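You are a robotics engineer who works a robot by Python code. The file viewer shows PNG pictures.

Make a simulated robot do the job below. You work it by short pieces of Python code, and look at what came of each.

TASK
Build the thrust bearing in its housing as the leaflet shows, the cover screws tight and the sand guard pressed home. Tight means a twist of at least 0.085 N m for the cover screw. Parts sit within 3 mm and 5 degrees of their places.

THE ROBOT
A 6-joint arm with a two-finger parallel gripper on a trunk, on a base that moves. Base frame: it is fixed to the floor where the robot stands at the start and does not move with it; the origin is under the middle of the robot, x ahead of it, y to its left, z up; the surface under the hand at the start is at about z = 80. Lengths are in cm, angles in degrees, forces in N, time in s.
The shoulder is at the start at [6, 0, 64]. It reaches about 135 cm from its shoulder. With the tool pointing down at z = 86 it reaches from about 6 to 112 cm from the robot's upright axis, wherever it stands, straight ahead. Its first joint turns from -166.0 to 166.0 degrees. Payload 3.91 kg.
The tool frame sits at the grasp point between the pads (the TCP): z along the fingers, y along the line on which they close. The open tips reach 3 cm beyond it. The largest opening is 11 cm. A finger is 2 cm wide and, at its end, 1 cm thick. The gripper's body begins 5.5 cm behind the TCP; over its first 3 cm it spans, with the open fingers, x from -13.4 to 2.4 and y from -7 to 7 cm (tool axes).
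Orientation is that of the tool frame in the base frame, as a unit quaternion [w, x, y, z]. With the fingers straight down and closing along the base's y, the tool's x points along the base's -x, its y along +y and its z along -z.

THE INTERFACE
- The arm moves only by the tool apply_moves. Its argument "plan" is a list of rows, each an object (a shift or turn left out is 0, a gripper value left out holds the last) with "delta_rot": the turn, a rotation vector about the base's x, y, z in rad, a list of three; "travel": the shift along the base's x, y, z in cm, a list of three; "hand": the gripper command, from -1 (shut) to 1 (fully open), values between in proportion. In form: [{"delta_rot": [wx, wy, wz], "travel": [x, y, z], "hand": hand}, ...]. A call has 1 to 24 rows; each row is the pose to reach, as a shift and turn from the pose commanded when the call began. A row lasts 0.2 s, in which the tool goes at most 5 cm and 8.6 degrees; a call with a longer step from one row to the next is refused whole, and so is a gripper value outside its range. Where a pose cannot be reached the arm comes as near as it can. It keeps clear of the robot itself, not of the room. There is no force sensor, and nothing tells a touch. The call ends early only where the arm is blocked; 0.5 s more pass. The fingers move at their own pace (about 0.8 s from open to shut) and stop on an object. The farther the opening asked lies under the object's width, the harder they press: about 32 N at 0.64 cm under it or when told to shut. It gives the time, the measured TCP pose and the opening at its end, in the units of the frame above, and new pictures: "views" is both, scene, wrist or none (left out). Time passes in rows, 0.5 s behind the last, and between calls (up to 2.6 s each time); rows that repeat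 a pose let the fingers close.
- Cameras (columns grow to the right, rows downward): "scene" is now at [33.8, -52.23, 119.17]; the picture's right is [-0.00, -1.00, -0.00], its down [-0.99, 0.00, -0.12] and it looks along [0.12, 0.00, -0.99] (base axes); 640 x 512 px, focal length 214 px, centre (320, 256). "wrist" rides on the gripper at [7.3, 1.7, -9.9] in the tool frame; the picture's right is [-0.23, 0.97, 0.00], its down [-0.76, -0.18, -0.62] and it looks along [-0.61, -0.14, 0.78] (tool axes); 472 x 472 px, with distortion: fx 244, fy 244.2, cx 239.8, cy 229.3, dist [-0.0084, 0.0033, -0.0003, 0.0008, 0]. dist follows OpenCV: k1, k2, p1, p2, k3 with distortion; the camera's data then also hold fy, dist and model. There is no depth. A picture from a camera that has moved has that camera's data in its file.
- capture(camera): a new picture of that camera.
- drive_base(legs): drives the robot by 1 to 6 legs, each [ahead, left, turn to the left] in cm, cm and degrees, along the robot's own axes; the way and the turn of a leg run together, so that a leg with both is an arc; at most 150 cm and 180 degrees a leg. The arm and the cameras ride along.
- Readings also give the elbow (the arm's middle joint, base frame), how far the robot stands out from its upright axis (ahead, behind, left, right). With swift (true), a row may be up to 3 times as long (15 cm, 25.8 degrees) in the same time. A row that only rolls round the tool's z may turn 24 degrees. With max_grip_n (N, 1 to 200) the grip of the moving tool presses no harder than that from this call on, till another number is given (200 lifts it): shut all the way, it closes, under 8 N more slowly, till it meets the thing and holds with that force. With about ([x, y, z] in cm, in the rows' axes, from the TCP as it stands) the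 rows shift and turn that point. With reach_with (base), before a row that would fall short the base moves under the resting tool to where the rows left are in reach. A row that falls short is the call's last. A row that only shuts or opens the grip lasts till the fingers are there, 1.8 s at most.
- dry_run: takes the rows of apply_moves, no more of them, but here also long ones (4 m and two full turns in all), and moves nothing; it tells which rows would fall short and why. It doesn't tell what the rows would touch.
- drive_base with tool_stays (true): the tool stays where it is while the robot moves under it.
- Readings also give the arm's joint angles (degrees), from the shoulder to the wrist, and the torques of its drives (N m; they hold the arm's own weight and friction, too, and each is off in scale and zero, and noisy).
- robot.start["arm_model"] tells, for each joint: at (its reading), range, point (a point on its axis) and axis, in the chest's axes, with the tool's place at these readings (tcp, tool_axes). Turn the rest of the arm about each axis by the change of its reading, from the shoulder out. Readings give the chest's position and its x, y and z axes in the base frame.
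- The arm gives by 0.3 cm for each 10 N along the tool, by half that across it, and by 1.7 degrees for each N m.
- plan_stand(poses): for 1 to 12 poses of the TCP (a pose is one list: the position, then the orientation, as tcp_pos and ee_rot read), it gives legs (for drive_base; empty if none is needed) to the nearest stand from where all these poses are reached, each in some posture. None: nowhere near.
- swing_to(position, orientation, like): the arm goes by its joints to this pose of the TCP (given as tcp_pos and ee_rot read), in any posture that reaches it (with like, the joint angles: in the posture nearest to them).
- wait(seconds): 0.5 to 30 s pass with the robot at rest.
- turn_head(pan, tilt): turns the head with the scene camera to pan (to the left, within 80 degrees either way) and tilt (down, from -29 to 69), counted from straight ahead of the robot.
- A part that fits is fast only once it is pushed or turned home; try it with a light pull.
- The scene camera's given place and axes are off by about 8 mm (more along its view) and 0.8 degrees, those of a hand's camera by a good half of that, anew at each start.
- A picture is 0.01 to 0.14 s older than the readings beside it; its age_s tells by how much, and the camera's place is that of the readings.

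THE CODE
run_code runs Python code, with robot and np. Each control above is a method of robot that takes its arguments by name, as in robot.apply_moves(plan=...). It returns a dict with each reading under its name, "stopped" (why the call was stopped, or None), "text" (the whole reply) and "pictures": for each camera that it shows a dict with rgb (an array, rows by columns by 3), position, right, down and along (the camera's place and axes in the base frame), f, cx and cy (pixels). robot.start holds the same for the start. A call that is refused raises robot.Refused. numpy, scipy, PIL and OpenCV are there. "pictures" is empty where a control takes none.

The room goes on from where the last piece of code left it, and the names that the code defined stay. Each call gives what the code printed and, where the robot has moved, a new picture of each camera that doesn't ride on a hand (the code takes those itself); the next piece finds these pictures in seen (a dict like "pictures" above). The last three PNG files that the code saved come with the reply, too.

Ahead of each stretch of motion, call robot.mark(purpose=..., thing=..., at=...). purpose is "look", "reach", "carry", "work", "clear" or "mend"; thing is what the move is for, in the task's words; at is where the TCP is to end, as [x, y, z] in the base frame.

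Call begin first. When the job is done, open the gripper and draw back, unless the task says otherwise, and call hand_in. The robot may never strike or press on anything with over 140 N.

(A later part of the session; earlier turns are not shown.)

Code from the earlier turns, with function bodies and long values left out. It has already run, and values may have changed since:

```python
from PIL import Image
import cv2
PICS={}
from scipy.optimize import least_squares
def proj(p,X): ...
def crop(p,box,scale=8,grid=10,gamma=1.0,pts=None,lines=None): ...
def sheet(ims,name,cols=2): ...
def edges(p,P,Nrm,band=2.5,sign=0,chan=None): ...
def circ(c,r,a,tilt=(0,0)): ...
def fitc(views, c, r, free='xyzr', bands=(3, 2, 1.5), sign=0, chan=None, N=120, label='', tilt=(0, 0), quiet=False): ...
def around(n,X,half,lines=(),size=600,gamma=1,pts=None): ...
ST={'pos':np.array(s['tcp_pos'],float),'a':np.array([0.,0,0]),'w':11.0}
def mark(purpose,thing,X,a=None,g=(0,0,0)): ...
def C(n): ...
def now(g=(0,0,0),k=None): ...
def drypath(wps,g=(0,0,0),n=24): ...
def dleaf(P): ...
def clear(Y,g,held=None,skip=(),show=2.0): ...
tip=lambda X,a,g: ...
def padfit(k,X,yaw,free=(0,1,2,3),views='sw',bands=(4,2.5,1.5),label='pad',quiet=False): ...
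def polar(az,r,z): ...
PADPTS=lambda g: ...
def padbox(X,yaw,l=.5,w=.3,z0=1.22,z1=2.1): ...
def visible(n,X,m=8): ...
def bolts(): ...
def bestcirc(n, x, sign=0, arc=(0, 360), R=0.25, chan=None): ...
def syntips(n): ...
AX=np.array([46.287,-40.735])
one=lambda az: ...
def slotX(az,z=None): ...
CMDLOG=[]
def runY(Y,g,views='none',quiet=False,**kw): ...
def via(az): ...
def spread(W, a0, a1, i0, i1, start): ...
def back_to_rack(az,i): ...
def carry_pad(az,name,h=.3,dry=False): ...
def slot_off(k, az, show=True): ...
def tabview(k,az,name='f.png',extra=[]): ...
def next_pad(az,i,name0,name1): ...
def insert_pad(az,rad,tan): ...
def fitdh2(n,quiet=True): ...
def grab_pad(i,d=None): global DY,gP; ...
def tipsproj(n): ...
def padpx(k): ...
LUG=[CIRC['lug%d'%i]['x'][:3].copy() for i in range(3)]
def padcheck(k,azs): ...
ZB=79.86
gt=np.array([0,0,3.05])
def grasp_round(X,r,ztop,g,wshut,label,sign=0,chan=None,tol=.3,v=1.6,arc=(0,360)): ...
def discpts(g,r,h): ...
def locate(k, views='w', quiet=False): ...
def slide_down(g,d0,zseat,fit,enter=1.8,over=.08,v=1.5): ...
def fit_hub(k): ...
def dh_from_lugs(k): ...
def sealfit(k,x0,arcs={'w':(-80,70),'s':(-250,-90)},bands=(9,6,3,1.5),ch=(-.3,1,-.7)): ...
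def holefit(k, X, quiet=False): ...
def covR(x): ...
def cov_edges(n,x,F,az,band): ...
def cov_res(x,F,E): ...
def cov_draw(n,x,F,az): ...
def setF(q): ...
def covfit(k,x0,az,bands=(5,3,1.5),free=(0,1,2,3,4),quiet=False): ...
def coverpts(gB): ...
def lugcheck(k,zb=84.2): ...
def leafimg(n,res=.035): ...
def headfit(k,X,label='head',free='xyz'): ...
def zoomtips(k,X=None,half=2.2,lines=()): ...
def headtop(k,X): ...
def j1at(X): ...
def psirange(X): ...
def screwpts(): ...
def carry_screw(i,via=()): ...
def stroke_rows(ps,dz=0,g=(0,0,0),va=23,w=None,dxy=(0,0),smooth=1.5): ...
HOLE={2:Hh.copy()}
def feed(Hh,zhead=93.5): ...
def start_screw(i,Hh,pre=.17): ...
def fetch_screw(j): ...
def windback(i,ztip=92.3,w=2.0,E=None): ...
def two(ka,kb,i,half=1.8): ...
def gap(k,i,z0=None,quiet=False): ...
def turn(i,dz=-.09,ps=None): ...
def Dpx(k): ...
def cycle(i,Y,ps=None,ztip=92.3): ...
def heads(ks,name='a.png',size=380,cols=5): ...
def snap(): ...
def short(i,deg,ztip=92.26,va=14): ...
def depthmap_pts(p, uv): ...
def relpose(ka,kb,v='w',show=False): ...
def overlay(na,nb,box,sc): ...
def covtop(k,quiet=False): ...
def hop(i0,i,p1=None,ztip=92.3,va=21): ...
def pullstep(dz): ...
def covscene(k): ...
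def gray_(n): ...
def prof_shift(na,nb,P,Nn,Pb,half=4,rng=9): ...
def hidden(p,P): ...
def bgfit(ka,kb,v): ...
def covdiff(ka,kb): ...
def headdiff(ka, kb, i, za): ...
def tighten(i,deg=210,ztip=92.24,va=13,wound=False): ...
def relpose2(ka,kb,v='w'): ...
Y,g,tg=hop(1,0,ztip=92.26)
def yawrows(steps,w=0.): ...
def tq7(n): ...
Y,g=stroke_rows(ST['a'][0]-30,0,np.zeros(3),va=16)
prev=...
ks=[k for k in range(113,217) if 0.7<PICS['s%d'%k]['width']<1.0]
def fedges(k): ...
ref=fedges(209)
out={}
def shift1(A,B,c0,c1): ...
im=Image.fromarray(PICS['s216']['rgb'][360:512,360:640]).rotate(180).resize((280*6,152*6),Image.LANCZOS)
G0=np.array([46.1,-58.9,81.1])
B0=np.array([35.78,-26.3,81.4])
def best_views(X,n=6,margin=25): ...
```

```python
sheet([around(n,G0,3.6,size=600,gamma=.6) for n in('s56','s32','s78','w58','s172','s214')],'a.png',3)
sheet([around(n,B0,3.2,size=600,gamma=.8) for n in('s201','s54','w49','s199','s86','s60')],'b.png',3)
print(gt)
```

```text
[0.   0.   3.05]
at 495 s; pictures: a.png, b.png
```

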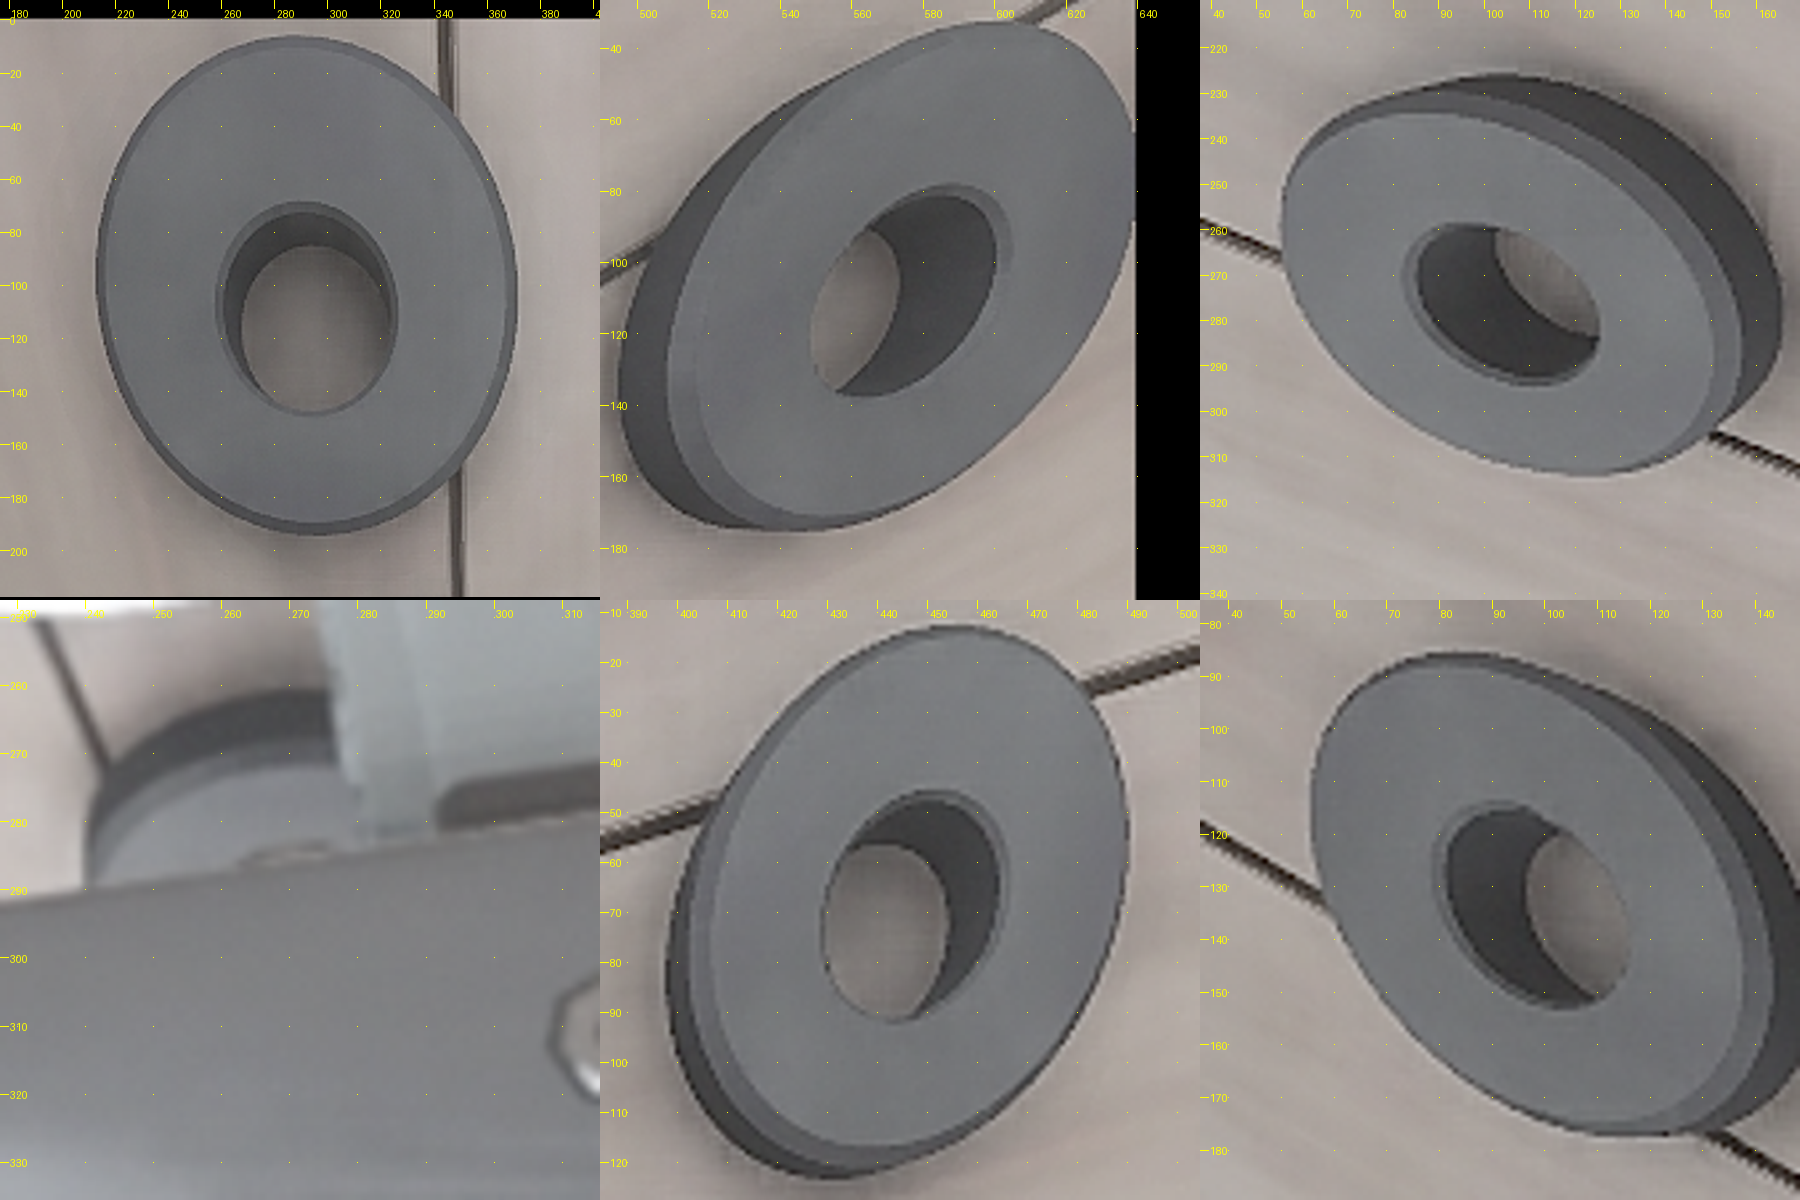

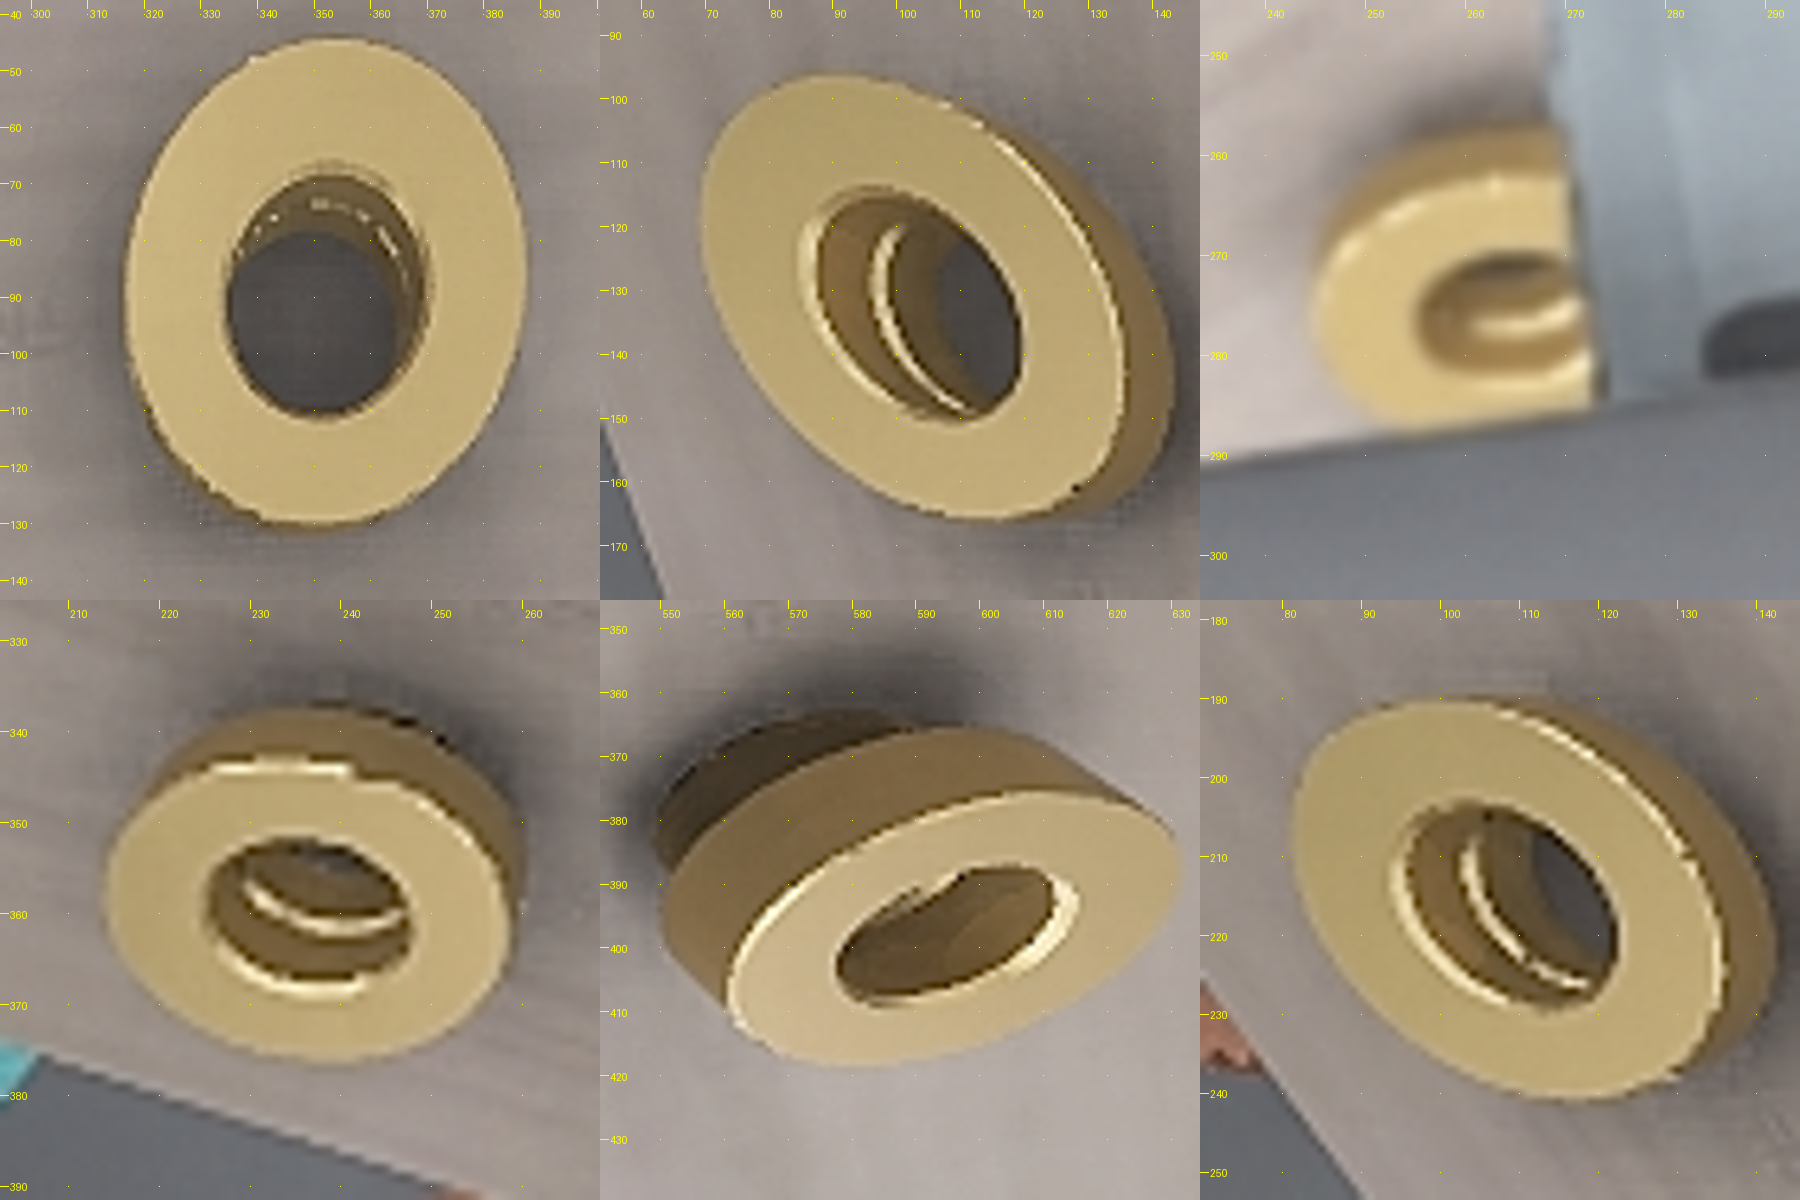

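```python
VB=['s201','s54','s199','s86','s60','s195','s53']
bt=fitc(VB,B0,2.14,bands=(4,2.5,1.5),label='bush top')
bi=fitc(VB,bt[:3],1.1,bands=(3,2,1.2),free='zr',label='bush bore top')
def facing(n,X,h=60):
    d=np.array(C(n)['position'])-X;a=np.degrees(np.arctan2(d[1],d[0]));return (n,a-h,a+h)
def away(n,X,h=60):
    d=np.array(C(n)['position'])-X;a=np.degrees(np.arctan2(d[1],d[0]))+180;return (n,a-h,a+h)
bb=fitc([facing(n,bt[:3],70) for n in('s54','s199','s86','s60')],np.r_[bt[:2],bt[2]-.75],2.17,free='zr',bands=(3,2,1.2),label='flange bottom')
bs=fitc([facing('s86',bt[:3],60)],np.r_[bt[:2],ZB+.02],1.45,free='r',bands=(3,2,1.2),label='stem bottom')
bj=fitc([away(n,bt[:3],45) for n in('s54','s201','s60','s195')],np.r_[bt[:2],ZB+.05],1.03,free='zr',bands=(3,2,1.2),label='bore bottom')
VG=['s56','s32','s78','s172','s214','s174']
g1=fitc(VG,G0,2.42,bands=(4,2.5,1.5),label='guard top')
g2=fitc([facing(n,g1[:3],85) for n in VG],np.r_[g1[:2],g1[2]-.2],2.62,free='zr',bands=(2.5,1.8,1.2),label='guard chamfer')
g3=fitc([facing(n,g1[:3],60) for n in VG[1:]],np.r_[g1[:2],ZB+.1],2.62,free='zr',bands=(3,2,1.2),label='guard bottom')
g4=fitc([away(n,g1[:3],70) for n in VG],np.r_[g1[:2],g1[2]-.1],1.0,free='zr',bands=(2.5,1.8,1.2),label='guard bore')
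g5=fitc([away(n,g1[:3],45) for n in VG],np.r_[g1[:2],ZB+.1],1.0,free='zr',bands=(3,2,1.2),label='guard bore bottom')
sheet([around(n,bt[:3],3.2,size=600,gamma=.8,lines=[bt,bi,bb,bs,bj]) for n in('s54','s199','s86')]+[around(n,g1[:3],3.6,size=600,gamma=.6,lines=[g1,g2,g3,g4,g5]) for n in('s56','s78','s214')],'a.png',3)
```

```text
bush top c [ 35.879 -26.34   81.522] r 2.074  n 766 inl 0.52 med 0.45
bush bore top c [ 35.879 -26.34   81.473] r 1.035  n 756 inl 0.53 med 0.46
flange bottom c [ 35.879 -26.34   80.889] r 2.137  n 165 inl 0.65 med 0.31
stem bottom c [ 35.879 -26.34   79.88 ] r 1.385  n 27 inl 0.63 med 0.41
bore bottom c [ 35.879 -26.34   79.984] r 1.069  n 96 inl 0.39 med 0.62
guard top c [ 46.09  -58.995  81.032] r 2.455  n 586 inl 0.35 med 0.83
guard chamfer c [ 46.09  -58.995  80.937] r 2.647  n 328 inl 0.47 med 0.54
guard bottom c [ 46.09  -58.995  80.173] r 2.667  n 173 inl 0.46 med 0.58
guard bore c [ 46.09  -58.995  81.044] r 0.955  n 244 inl 0.48 med 0.57
guard bore bottom c [ 46.09  -58.995  80.008] r 0.956  n 150 inl 0.65 med 0.30
at 495 s; pictures: a.png
```

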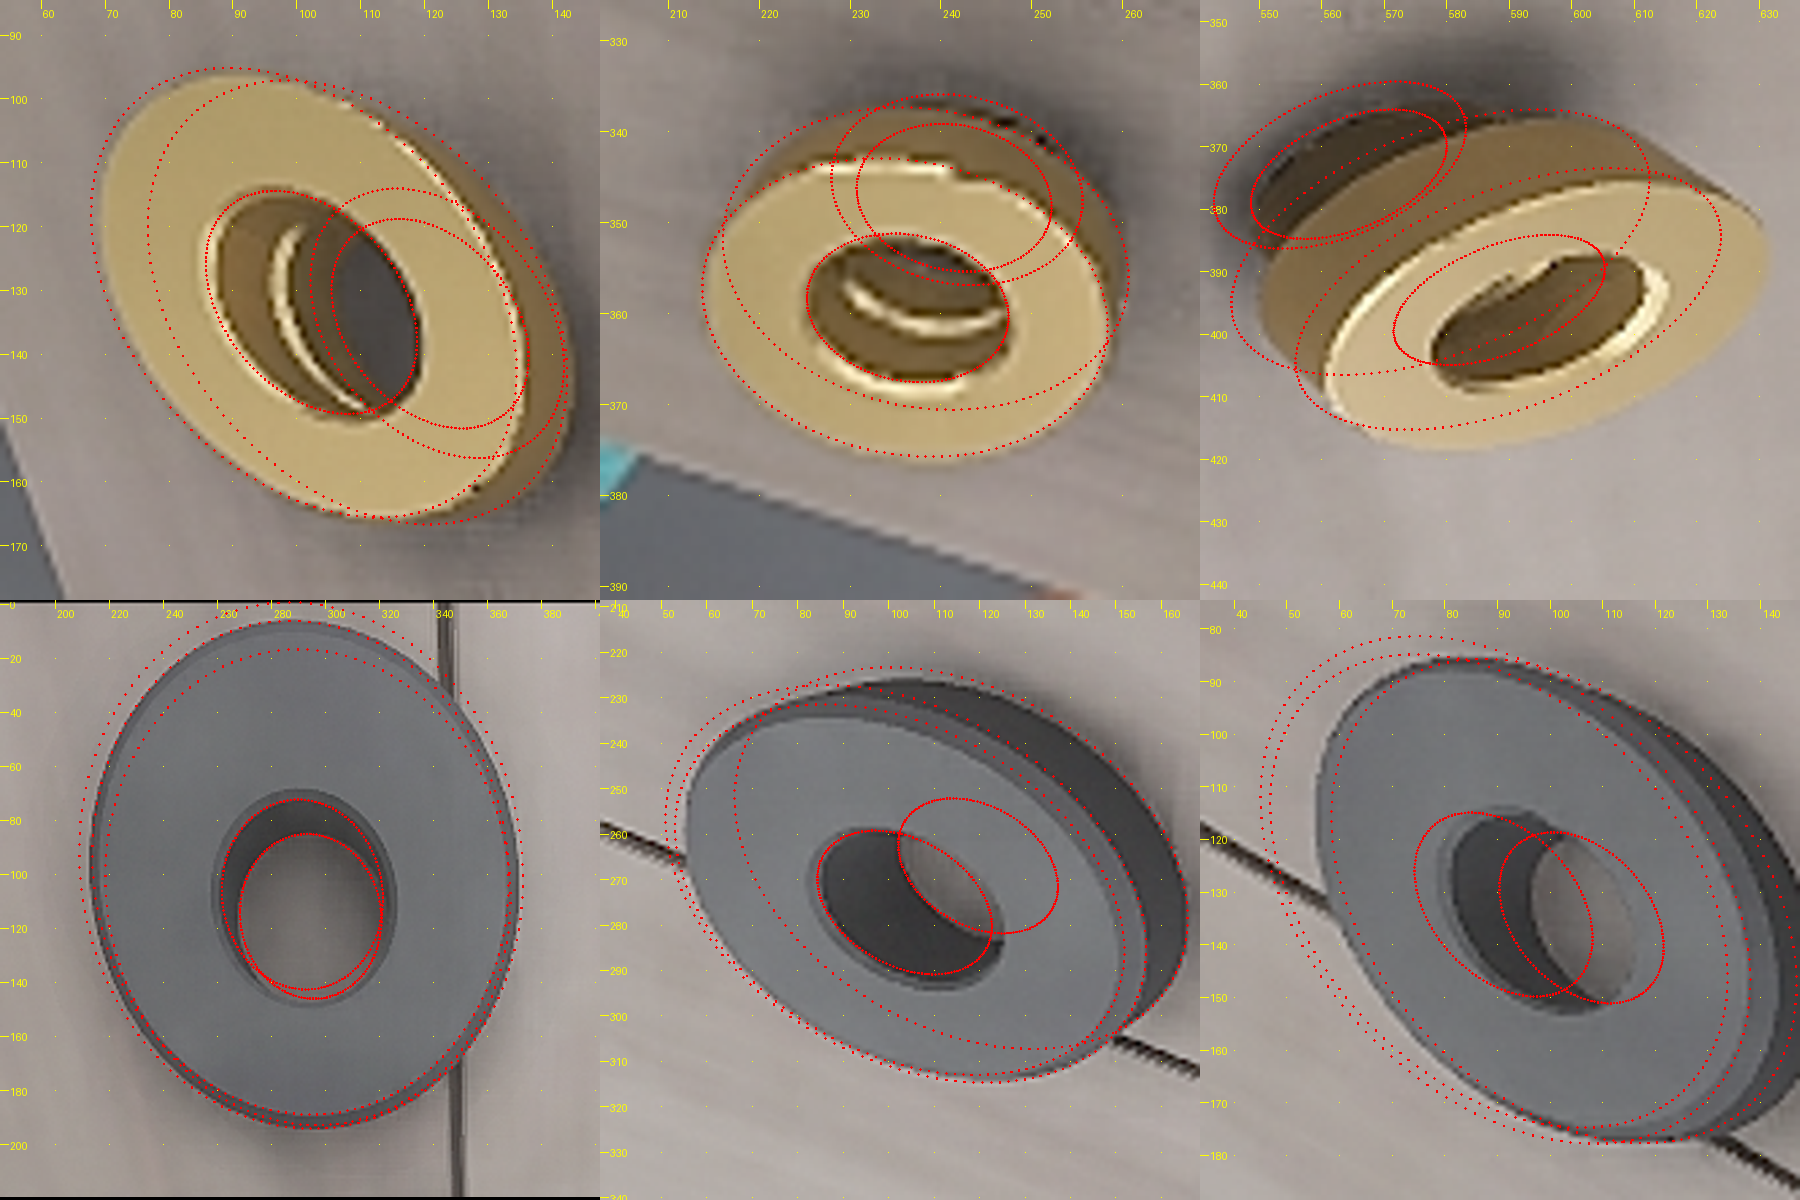

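```python
def fitmodel(n,xy,circles,par,bands=(5,3,2,1.2),quiet=False):
    # circles: list of (f(par)->(z,r), arc kind, half angle)
    p=C(n);keys=list(par);x=np.r_[xy,[par[k] for k in keys]];x0=x.copy()
    d=np.array(p['position'])[:2]-xy;a0=np.arctan2(d[1],d[0])
    def cc(x):
        P=dict(zip(keys,x[2:]));return [(np.r_[x[:2],f(P)[0]],f(P)[1],a0+(np.pi if kind=='far' else 0)+np.radians(np.linspace(-h,h,int(h/2)+6))) for f,kind,h in circles]
    for bi_,band in enumerate(bands):
        E=[]
        for c,r,a in cc(x):
            P,Nn=circ(c,r,a);uv,nn,ok,b=edges(p,P,Nn,band,0);E.append((ok,uv,nn))
        def res(y): return np.concatenate([((proj(p,circ(c,r,a)[0])-uv)*nn).sum(1)[ok] for (c,r,a),(ok,uv,nn) in zip(cc(y),E)]+[(y-x0)[2:]*(60 if bi_<2 else 2)])
        so=least_squares(res,x,loss='cauchy',f_scale=.35 if bi_>1 else 1.5) if bi_>1 else least_squares(lambda y:res(np.r_[y,x[2:]]),x[:2],loss='cauchy',f_scale=1.)
        x=so.x if bi_>1 else np.r_[so.x,x[2:]]
    if not quiet: print(n,x[:2].round(2),{k:round(v,2) for k,v in zip(keys,x[2:])},'med %.2f'%np.median(abs(so.fun)))
    return [np.r_[c,r] for c,r,a in cc(x)]
GM=[(lambda P:(ZB+P['H'],P['r1']),'near',180),(lambda P:(ZB+P['H']-P['c'],P['R']),'near',80),(lambda P:(ZB+P['c2'],P['R']),'near',65),(lambda P:(ZB+P['H']-.1,P['rb']),'far',70),(lambda P:(ZB+P['H'],P['rb']+.1),'near',180),(lambda P:(ZB+.1,P['rb']),'far',45)]
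ims=[]
for n,xy in(('s78',(46.1,-58.9)),('s32',(46.1,-58.9)),('s214',(46.1,-58.7)),('s174',(46.1,-58.9)),('s172',(46.1,-58.9))):
    L=fitmodel(n,np.array(xy),GM,dict(H=1.2,r1=2.4,c=.2,R=2.6,c2=.2,rb=1.));ims.append(around(n,L[0][:3],3.6,size=480,gamma=.6,lines=L))
BM=[(lambda P:(ZB+P['H'],P['R']-.04),'near',180),(lambda P:(ZB+P['H']-P['t'],P['R']),'near',70),(lambda P:(ZB+P['H']-.1,P['rb']),'far',70),(lambda P:(ZB+P['H'],P['rb']+.1),'near',60)]
for n,xy,ex in(('s86',(35.85,-26.1),[(lambda P:(ZB+.05,P['rs']),'near',50)]),('s54',(35.85,-26.3),[(lambda P:(ZB+.1,P['rb']),'far',40)]),('s60',(35.85,-26.3),[(lambda P:(ZB+.1,P['rb']),'far',35)])):
    L=fitmodel(n,np.array(xy),BM+ex,dict(H=1.6,R=2.12,t=.75,rb=1.03,rs=1.45));ims.append(around(n,L[0][:3],3.2,size=480,gamma=.8,lines=L))
sheet(ims,'a.png',4)
```

```text
s78 [ 46.16 -58.97] {'H': np.float64(1.22), 'r1': np.float64(2.38), 'c': np.float64(0.18), 'R': np.float64(2.6), 'c2': np.float64(0.24), 'rb': np.float64(1.0)} med 0.17
s32 [ 46.07 -58.97] {'H': np.float64(1.23), 'r1': np.float64(2.4), 'c': np.float64(0.21), 'R': np.float64(2.6), 'c2': np.float64(0.22), 'rb': np.float64(1.02)} med 0.19
s214 [ 46.09 -58.63] {'H': np.float64(1.21), 'r1': np.float64(2.36), 'c': np.float64(0.16), 'R': np.float64(2.58), 'c2': np.float64(0.26), 'rb': np.float64(1.0)} med 0.15
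s174 [ 46.09 -58.93] {'H': np.float64(1.22), 'r1': np.float64(2.4), 'c': np.float64(0.21), 'R': np.float64(2.6), 'c2': np.float64(0.21), 'rb': np.float64(1.01)} med 0.17
s172 [ 46.01 -59.01] {'H': np.float64(1.22), 'r1': np.float64(2.42), 'c': np.float64(0.24), 'R': np.float64(2.61), 'c2': np.float64(0.18), 'rb': np.float64(1.0)} med 0.21
s86 [ 35.8  -25.69] {'H': np.float64(1.7), 'R': np.float64(2.17), 't': np.float64(0.8), 'rb': np.float64(1.08), 'rs': np.float64(1.4)} med 0.19
s54 [ 35.84 -26.35] {'H': np.float64(1.6), 'R': np.float64(2.09), 't': np.float64(0.77), 'rb': np.float64(1.02), 'rs': np.float64(1.45)} med 0.22
s60 [ 35.76 -26.28] {'H': np.float64(1.58), 'R': np.float64(2.11), 't': np.float64(0.76), 'rb': np.float64(1.02), 'rs': np.float64(1.45)} med 0.19
at 495 s; pictures: a.png
```

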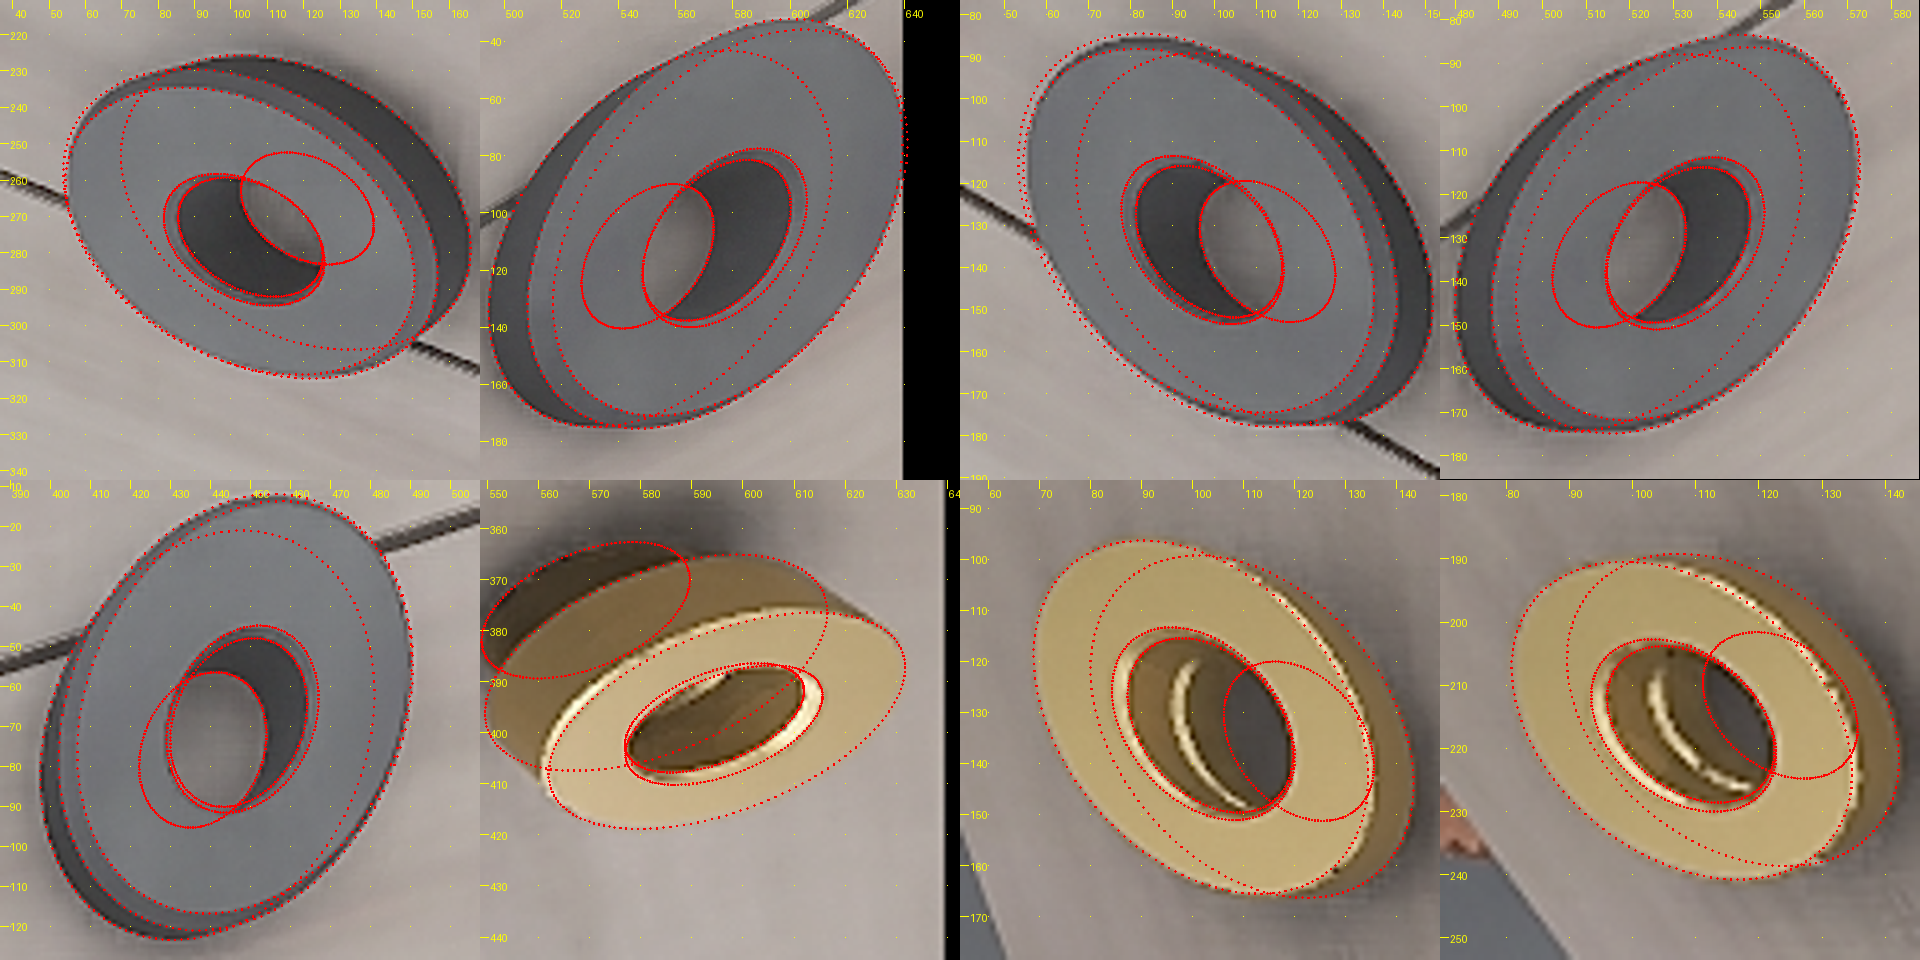

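```python
pe=psirange(LUG[2])[1]
Y,g,tg=hop(0,2,p1=pe+90,ztip=92.26,va=7.5);print(np.round(Y,1));drypath(Y,g) if 'drypath' in globals() else None
```

```text
14 rows; near: {('fing', 'cover'): (0.21, 13), ('fing', 'set screws'): (0.27, 12)}
[[  53.1  -43.8   95.7 -196.7    0.     0.     2. ]
 [  53.   -43.5   96.6 -190.4    0.     0.     2. ]
 [  52.9  -42.1   96.9 -183.2    0.     0.     2. ]
 [  52.8  -40.4   97.1 -175.8    0.     0.     2. ]
 [  52.4  -38.9   97.2 -168.5    0.     0.     2. ]
 [  51.6  -37.5   97.2 -161.1    0.     0.     2. ]
 [  50.7  -36.3   97.2 -153.7    0.     0.     2. ]
 [  49.6  -35.2   97.2 -146.3    0.     0.     2. ]
 [  48.2  -34.6   97.1 -139.     0.     0.     2. ]
 [  46.7  -34.1   97.  -131.6    0.     0.     2. ]
 [  45.8  -33.8   96.8 -125.5    0.     0.     2. ]
 [  45.7  -33.8   96.1 -121.3    0.     0.     2. ]
 [  45.7  -33.8   95.5 -117.7    0.     0.     2. ]
 [  45.7  -33.8   95.3 -116.4    0.     0.     2. ]]
Traceback (most recent call last):
  File "code202", line 2, in <module>
    Y,g,tg=hop(0,2,p1=pe+90,ztip=92.26,va=7.5);print(np.round(Y,1));drypath(Y,g) if 'drypath' in globals() else None
                                                                    ~~~~~~~^^^^^
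  File "code34", line 16, in drypath
    Y,g=rows_for(wps,g,1.0);i=np.unique(np.linspace(0,len(Y)-1,n).round().astype(int));r=robot.dry_run(plan=mkplan(Y[i],g));return r['text']
        ~~~~~~~~^^^^^^^^^^^
  File "code10", line 18, in rows_for
    T.append(T[-1]+max(d/w.get('v',4.2),da/w.get('va',7.6),w.get('n',0.01)));K.append(nx)
                         ^^^^^
AttributeError: 'numpy.ndarray' object has no attribute 'get'
at 495 s; pictures: none, as the robot has not moved
```

```python
mark('reach','cover screw',tg,[pe+90,0])
r=runY(Y,g);k=snap();print(k);gap(k,2,92.63);zoomtips(k)
```

```text
t 497.8 tcp [45.55, -33.49, 95.41] ang [-116.56    0.18   -0.29] w 2.06 | err [-0.11  0.27  0.15] [ 0.29  0.18 -0.19] stop None
   j [40.4, -7.0, 0.0, 109.9, 0.1, 77.3, 76.1] tq [1.12, -21.45, -0.43, -16.57, -0.04, -0.15, -0.2]
217
217 head top 92.696 lug top 92.117  diff 0.578 head in tool [-0.15 -0.    2.7 ] tips over lug 0.23
at 498 s; pictures: scene, a.png
```

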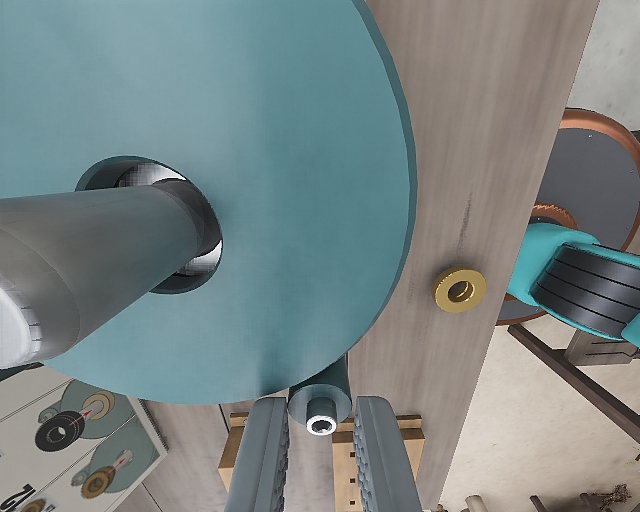

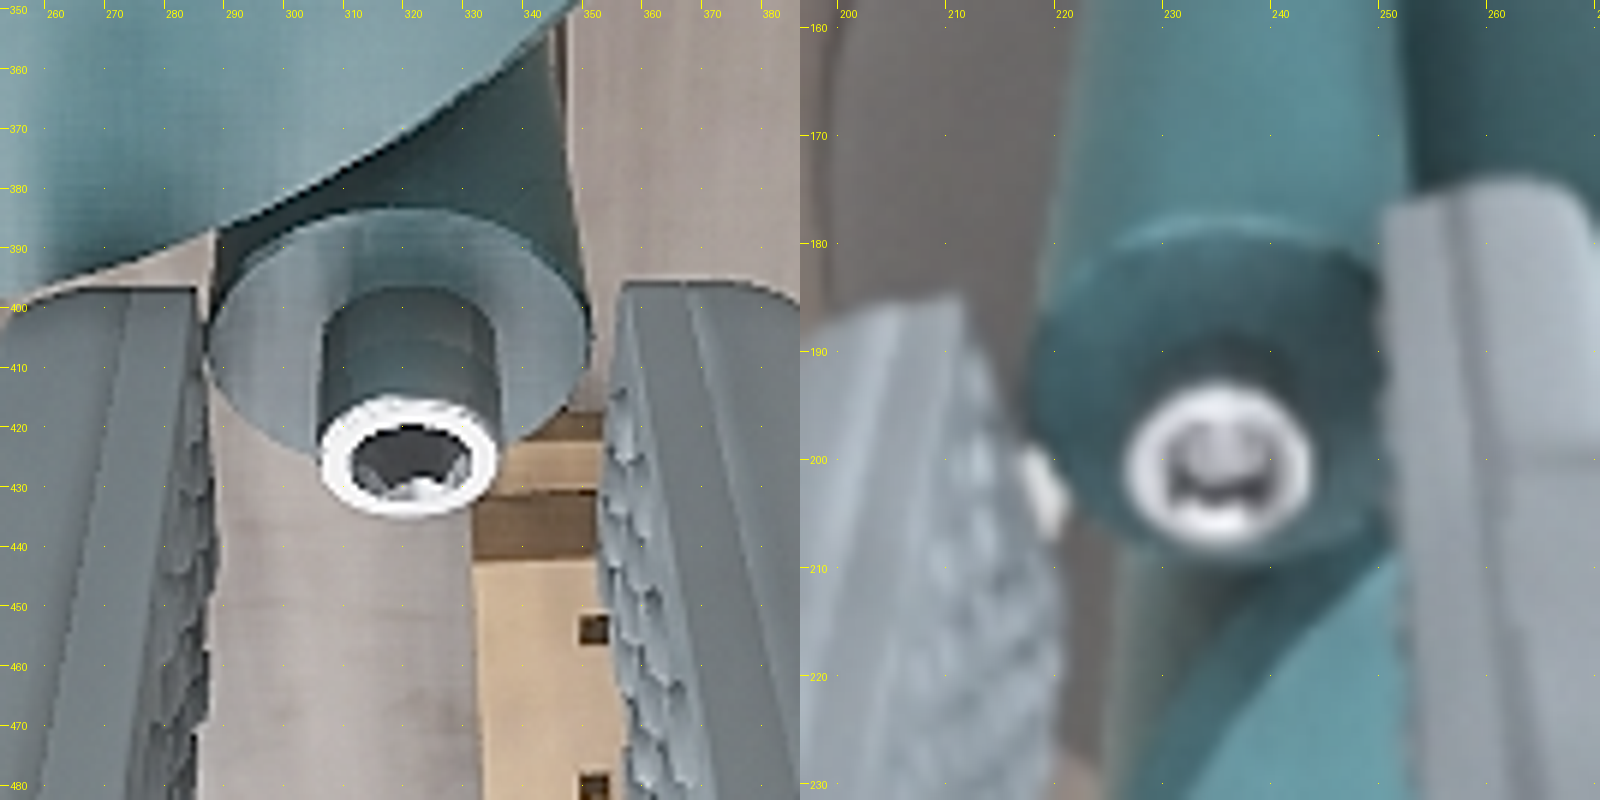

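```python
mark('work','cover screw',ST['pos'],[pe,0]);g=np.zeros(3)
runY(np.r_[ST['pos']+[0,0,-.04],ST['a'],0.][None],g,quiet=True);kc=snap()
Y,g=stroke_rows(pe,0,g,va=16);runY(Y,g);kd=snap()
runY(np.r_[ST['pos']+[0,0,.04],ST['a'],2.0][None],g,quiet=True);ka=snap()
print(PICS['s%d'%kc]['width'],PICS['s%d'%kd]['width'],ka);headdiff(201,ka,2,92.63);covdiff(98,ka);gap(ka,2,92.63)
heads([201,217,kc,kd,ka],size=380,cols=5)
```

```text
t 500.7 tcp [45.51, -33.61, 95.27] ang [153.51  -0.11   0.03] w 0.91 | err [-0.15  0.15  0.05] [ 0.03  0.11 -0.12] stop None
   j [40.5, -7.0, 0.0, 109.9, 0.1, 77.1, 166.0] tq [1.15, -21.52, -0.36, -14.17, 0.43, 1.07, -0.22]
0.91 0.91 220
201 -> 220 head [ 0.102 -0.029  0.022] lug [ 0.084 -0.044  0.025] head-lug [ 0.018  0.015 -0.003] [21, 26]
98 -> 220 top shift [0.04 0.04 0.02] lug rise [0.01 0.02 0.02] tilt 0.04 yaw -0.43 n 373 med 0.14
220 head top 92.663 lug top 92.068  diff 0.595 head in tool [-0.02  0.11  2.65] tips over lug 0.19
at 501 s; pictures: scene, a.png
```

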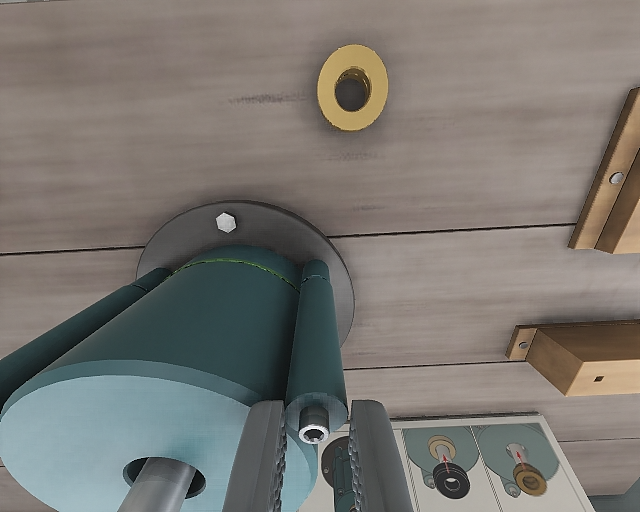

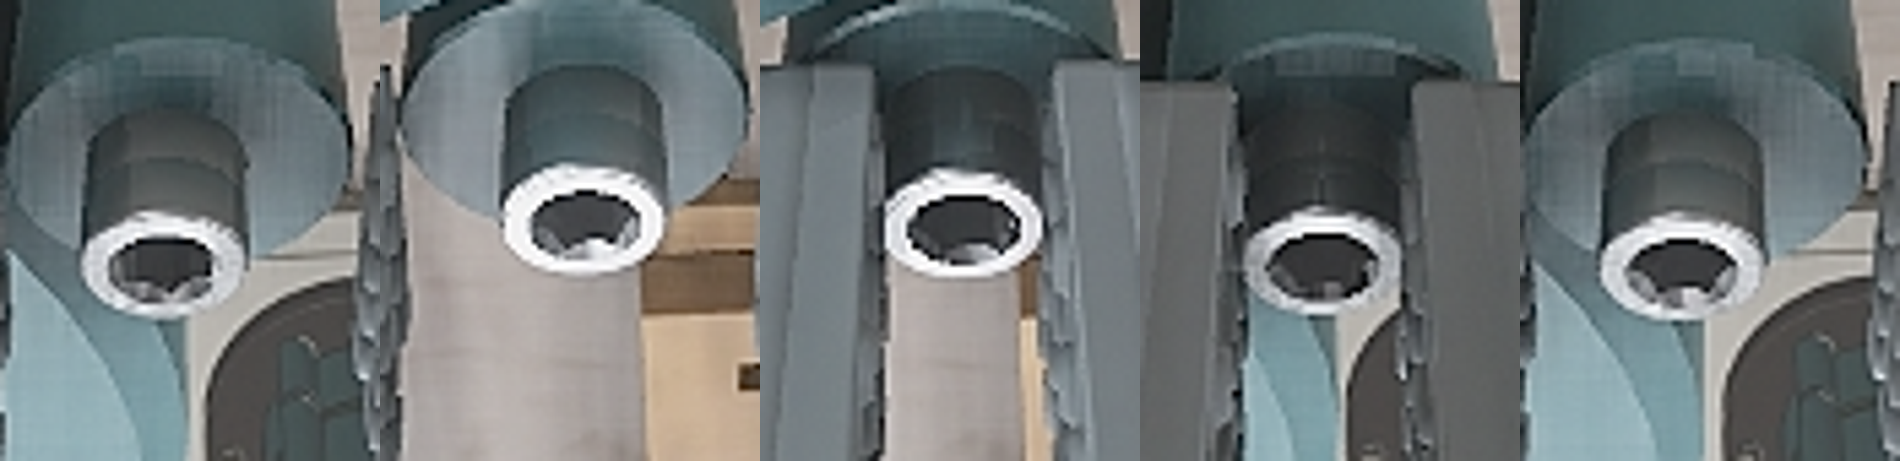

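```python
mark('work','cover screw',np.r_[HOLE[2][:2],92.26+3.05],[pe,0])
kb,kc,kd,ka=tighten(2,deg=150,ztip=92.22,va=16)
headdiff(220,ka,2,92.63);headdiff(201,ka,2,92.63);covdiff(98,ka);print(kb,kc,kd,ka,[np.diff(Dpx(k_)).round(2) for k_ in(201,220,ka)])
heads([201,220,kb,kd,ka],size=380,cols=5)
```

```text
t 507.1 tcp [45.49, -33.7, 95.3] ang [153.4   -0.03  -0.11] w 0.88 | err [-0.17  0.06  0.08] [ 0.11 -0.03 -0.23] stop None
   j [40.5, -7.1, 0.0, 110.0, 0.1, 77.0, 165.9] tq [0.34, -20.82, 0.02, -15.03, 0.39, 0.94, -0.38]
width 0.82 0.88
D 34.3
223 224 shift [ 0.02  0.09 -0.04] rot deg [-0.03  0.13 -0.09] sd yaw 0.012 n 109 med 0.10
220 -> 224 head [-0.083  0.034  0.009] lug [-0.074  0.039  0.013] head-lug [-0.009 -0.005 -0.004] [20, 24]
201 -> 224 head [0.015 0.003 0.034] lug [-0.001 -0.005  0.031] head-lug [0.016 0.008 0.003] [20, 26]
98 -> 224 top shift [0.02 0.03 0.02] lug rise [0.01 0.02 0.02] tilt 0.02 yaw -0.42 n 380 med 0.13
221 222 223 224 [array([33.4]), array([33.48]), array([34.29])]
at 508 s; pictures: scene, a.png
```

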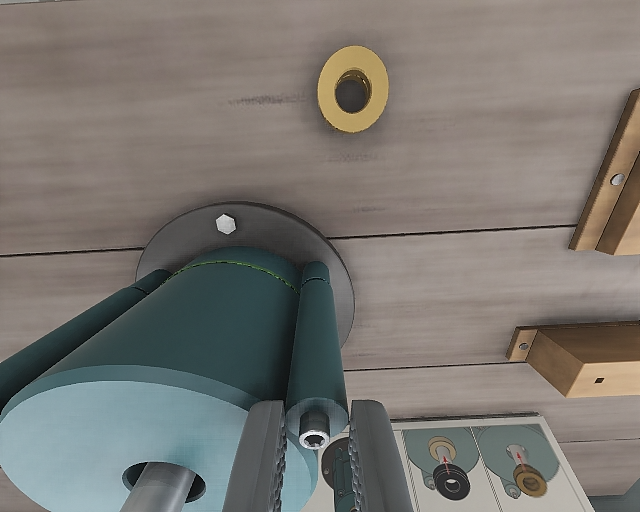

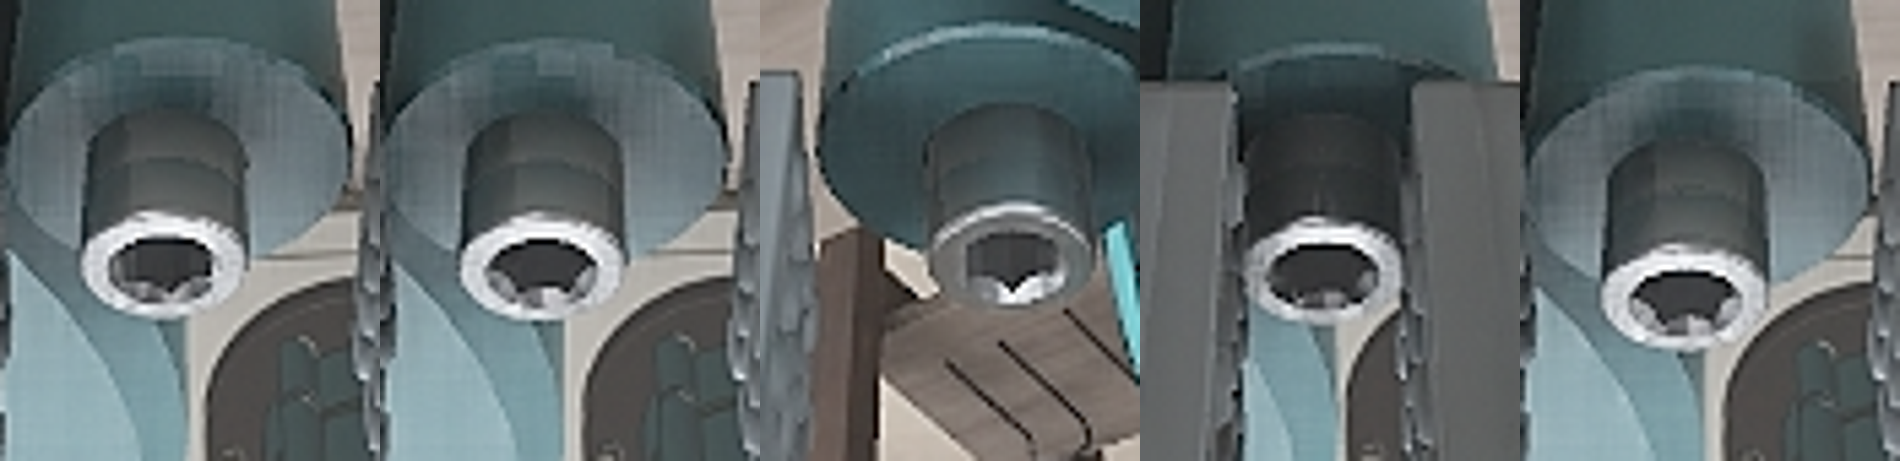

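```python
def shaft_edges(n,z0=92.3,z1=94.7,c=None,r=.98):
    # silhouette lines of the shaft in one picture: signed offset across the view
    p=C(n);c=AX if c is None else c;o=np.array(p['position']);d=c-o[:2];L=np.linalg.norm(d);u=d/L;v=np.array([-u[1],u[0]]);out=[]
    for s in(1,-1):
        al=np.arcsin(r/L);nrm=s*v*np.cos(al)-u*np.sin(al);zz=np.linspace(z0,z1,25);P=np.c_[np.tile(c+r*nrm,(25,1)),zz];Nn=np.tile(np.r_[nrm,0],(25,1))
        uv,nn,ok,b=edges(p,P,Nn,7,0)
        if ok.sum()<5: return None
        e=((uv-proj(p,P))*nn).sum(1)/((proj(p,P+.01*Nn)-proj(p,P))*nn).sum(1)*.01;out.append(np.median(e[ok]))
    return v,(out[0]-out[1])/2,r+(out[0]+out[1])/2
ims=[];A=[];b=[]
for n in('s211','s214','s217','s210','s224','s199','w221','s176','s207','w174','w172','w217','w214','w211'):
    try:
        p=C(n);uv=proj(p,np.r_[AX,92.5])[0];h,w=p['rgb'].shape[:2]
        if not(20<uv[0]<w-20 and 20<uv[1]<h-20): continue
        hc=fitc([facing(n,np.r_[AX,92.03],115)],np.r_[AX,92.03],1.58,free='xy',bands=(6,3,1.5),quiet=True)
        se=shaft_edges(n,92.2,93.6,hc[:2]);print(n,'hole',hc[:2].round(2),'shaft across',None if se is None else (se[0].round(2),round(se[1],3),round(se[2],3)))
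        ims.append(around(n,np.r_[AX,92.5],2.6,size=480,lines=[hc,np.r_[hc[:2],92.03,.98]]))
        if se is not None: A.append(se[0]);b.append(se[1])
    except Exception as e: print(n,repr(e))
print(np.linalg.lstsq(np.array(A),np.array(b),rcond=None)[0]);sheet(ims[:12],'a.png',4)
```

```text
s211 hole [ 46.31 -40.74] shaft across None
code206:8: RuntimeWarning: invalid value encountered in divide
  e=((uv-proj(p,P))*nn).sum(1)/((proj(p,P+.01*Nn)-proj(p,P))*nn).sum(1)*.01;out.append(np.median(e[ok]))
s214 hole [ 46.26 -40.63] shaft across None
s217 hole [ 46.27 -40.64] shaft across None
s210 hole [ 46.56 -40.81] shaft across (array([0.04, 1.  ]), np.float64(-308031100324716.4), np.float64(2103735477512710.5))
s199 hole [ 46.18 -40.84] shaft across (array([ 0.76, -0.66]), np.float64(-1696157144726633.2), np.float64(1428242344649868.8))
w221 hole [ 46.34 -40.83] shaft across (array([0.98, 0.21]), np.float64(1.6656738053209946e+16), np.float64(2.532886339838347e+16))
s176 hole [ 46.29 -40.87] shaft across None
s207 hole [ 46.39 -40.87] shaft across None
w174 hole [ 46.23 -40.79] shaft across (array([ 0.67, -0.74]), np.float64(815870616113663.0), np.float64(-1597207238480657.0))
w172 hole [ 46.4  -40.81] shaft across None
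w217 hole [ 46.23 -40.77] shaft across (array([ 0.95, -0.31]), np.float64(1721529852604906.2), np.float64(-1252951546984793.2))
w214 hole [ 46.36 -41.13] shaft across None
w211 hole [ 46.2  -40.59] shaft across (array([-0.74, -0.67]), np.float64(-1534722780150863.0), np.float64(-572720613938020.8))
[5.786e+15 2.869e+15]
at 508 s; pictures: a.png
```

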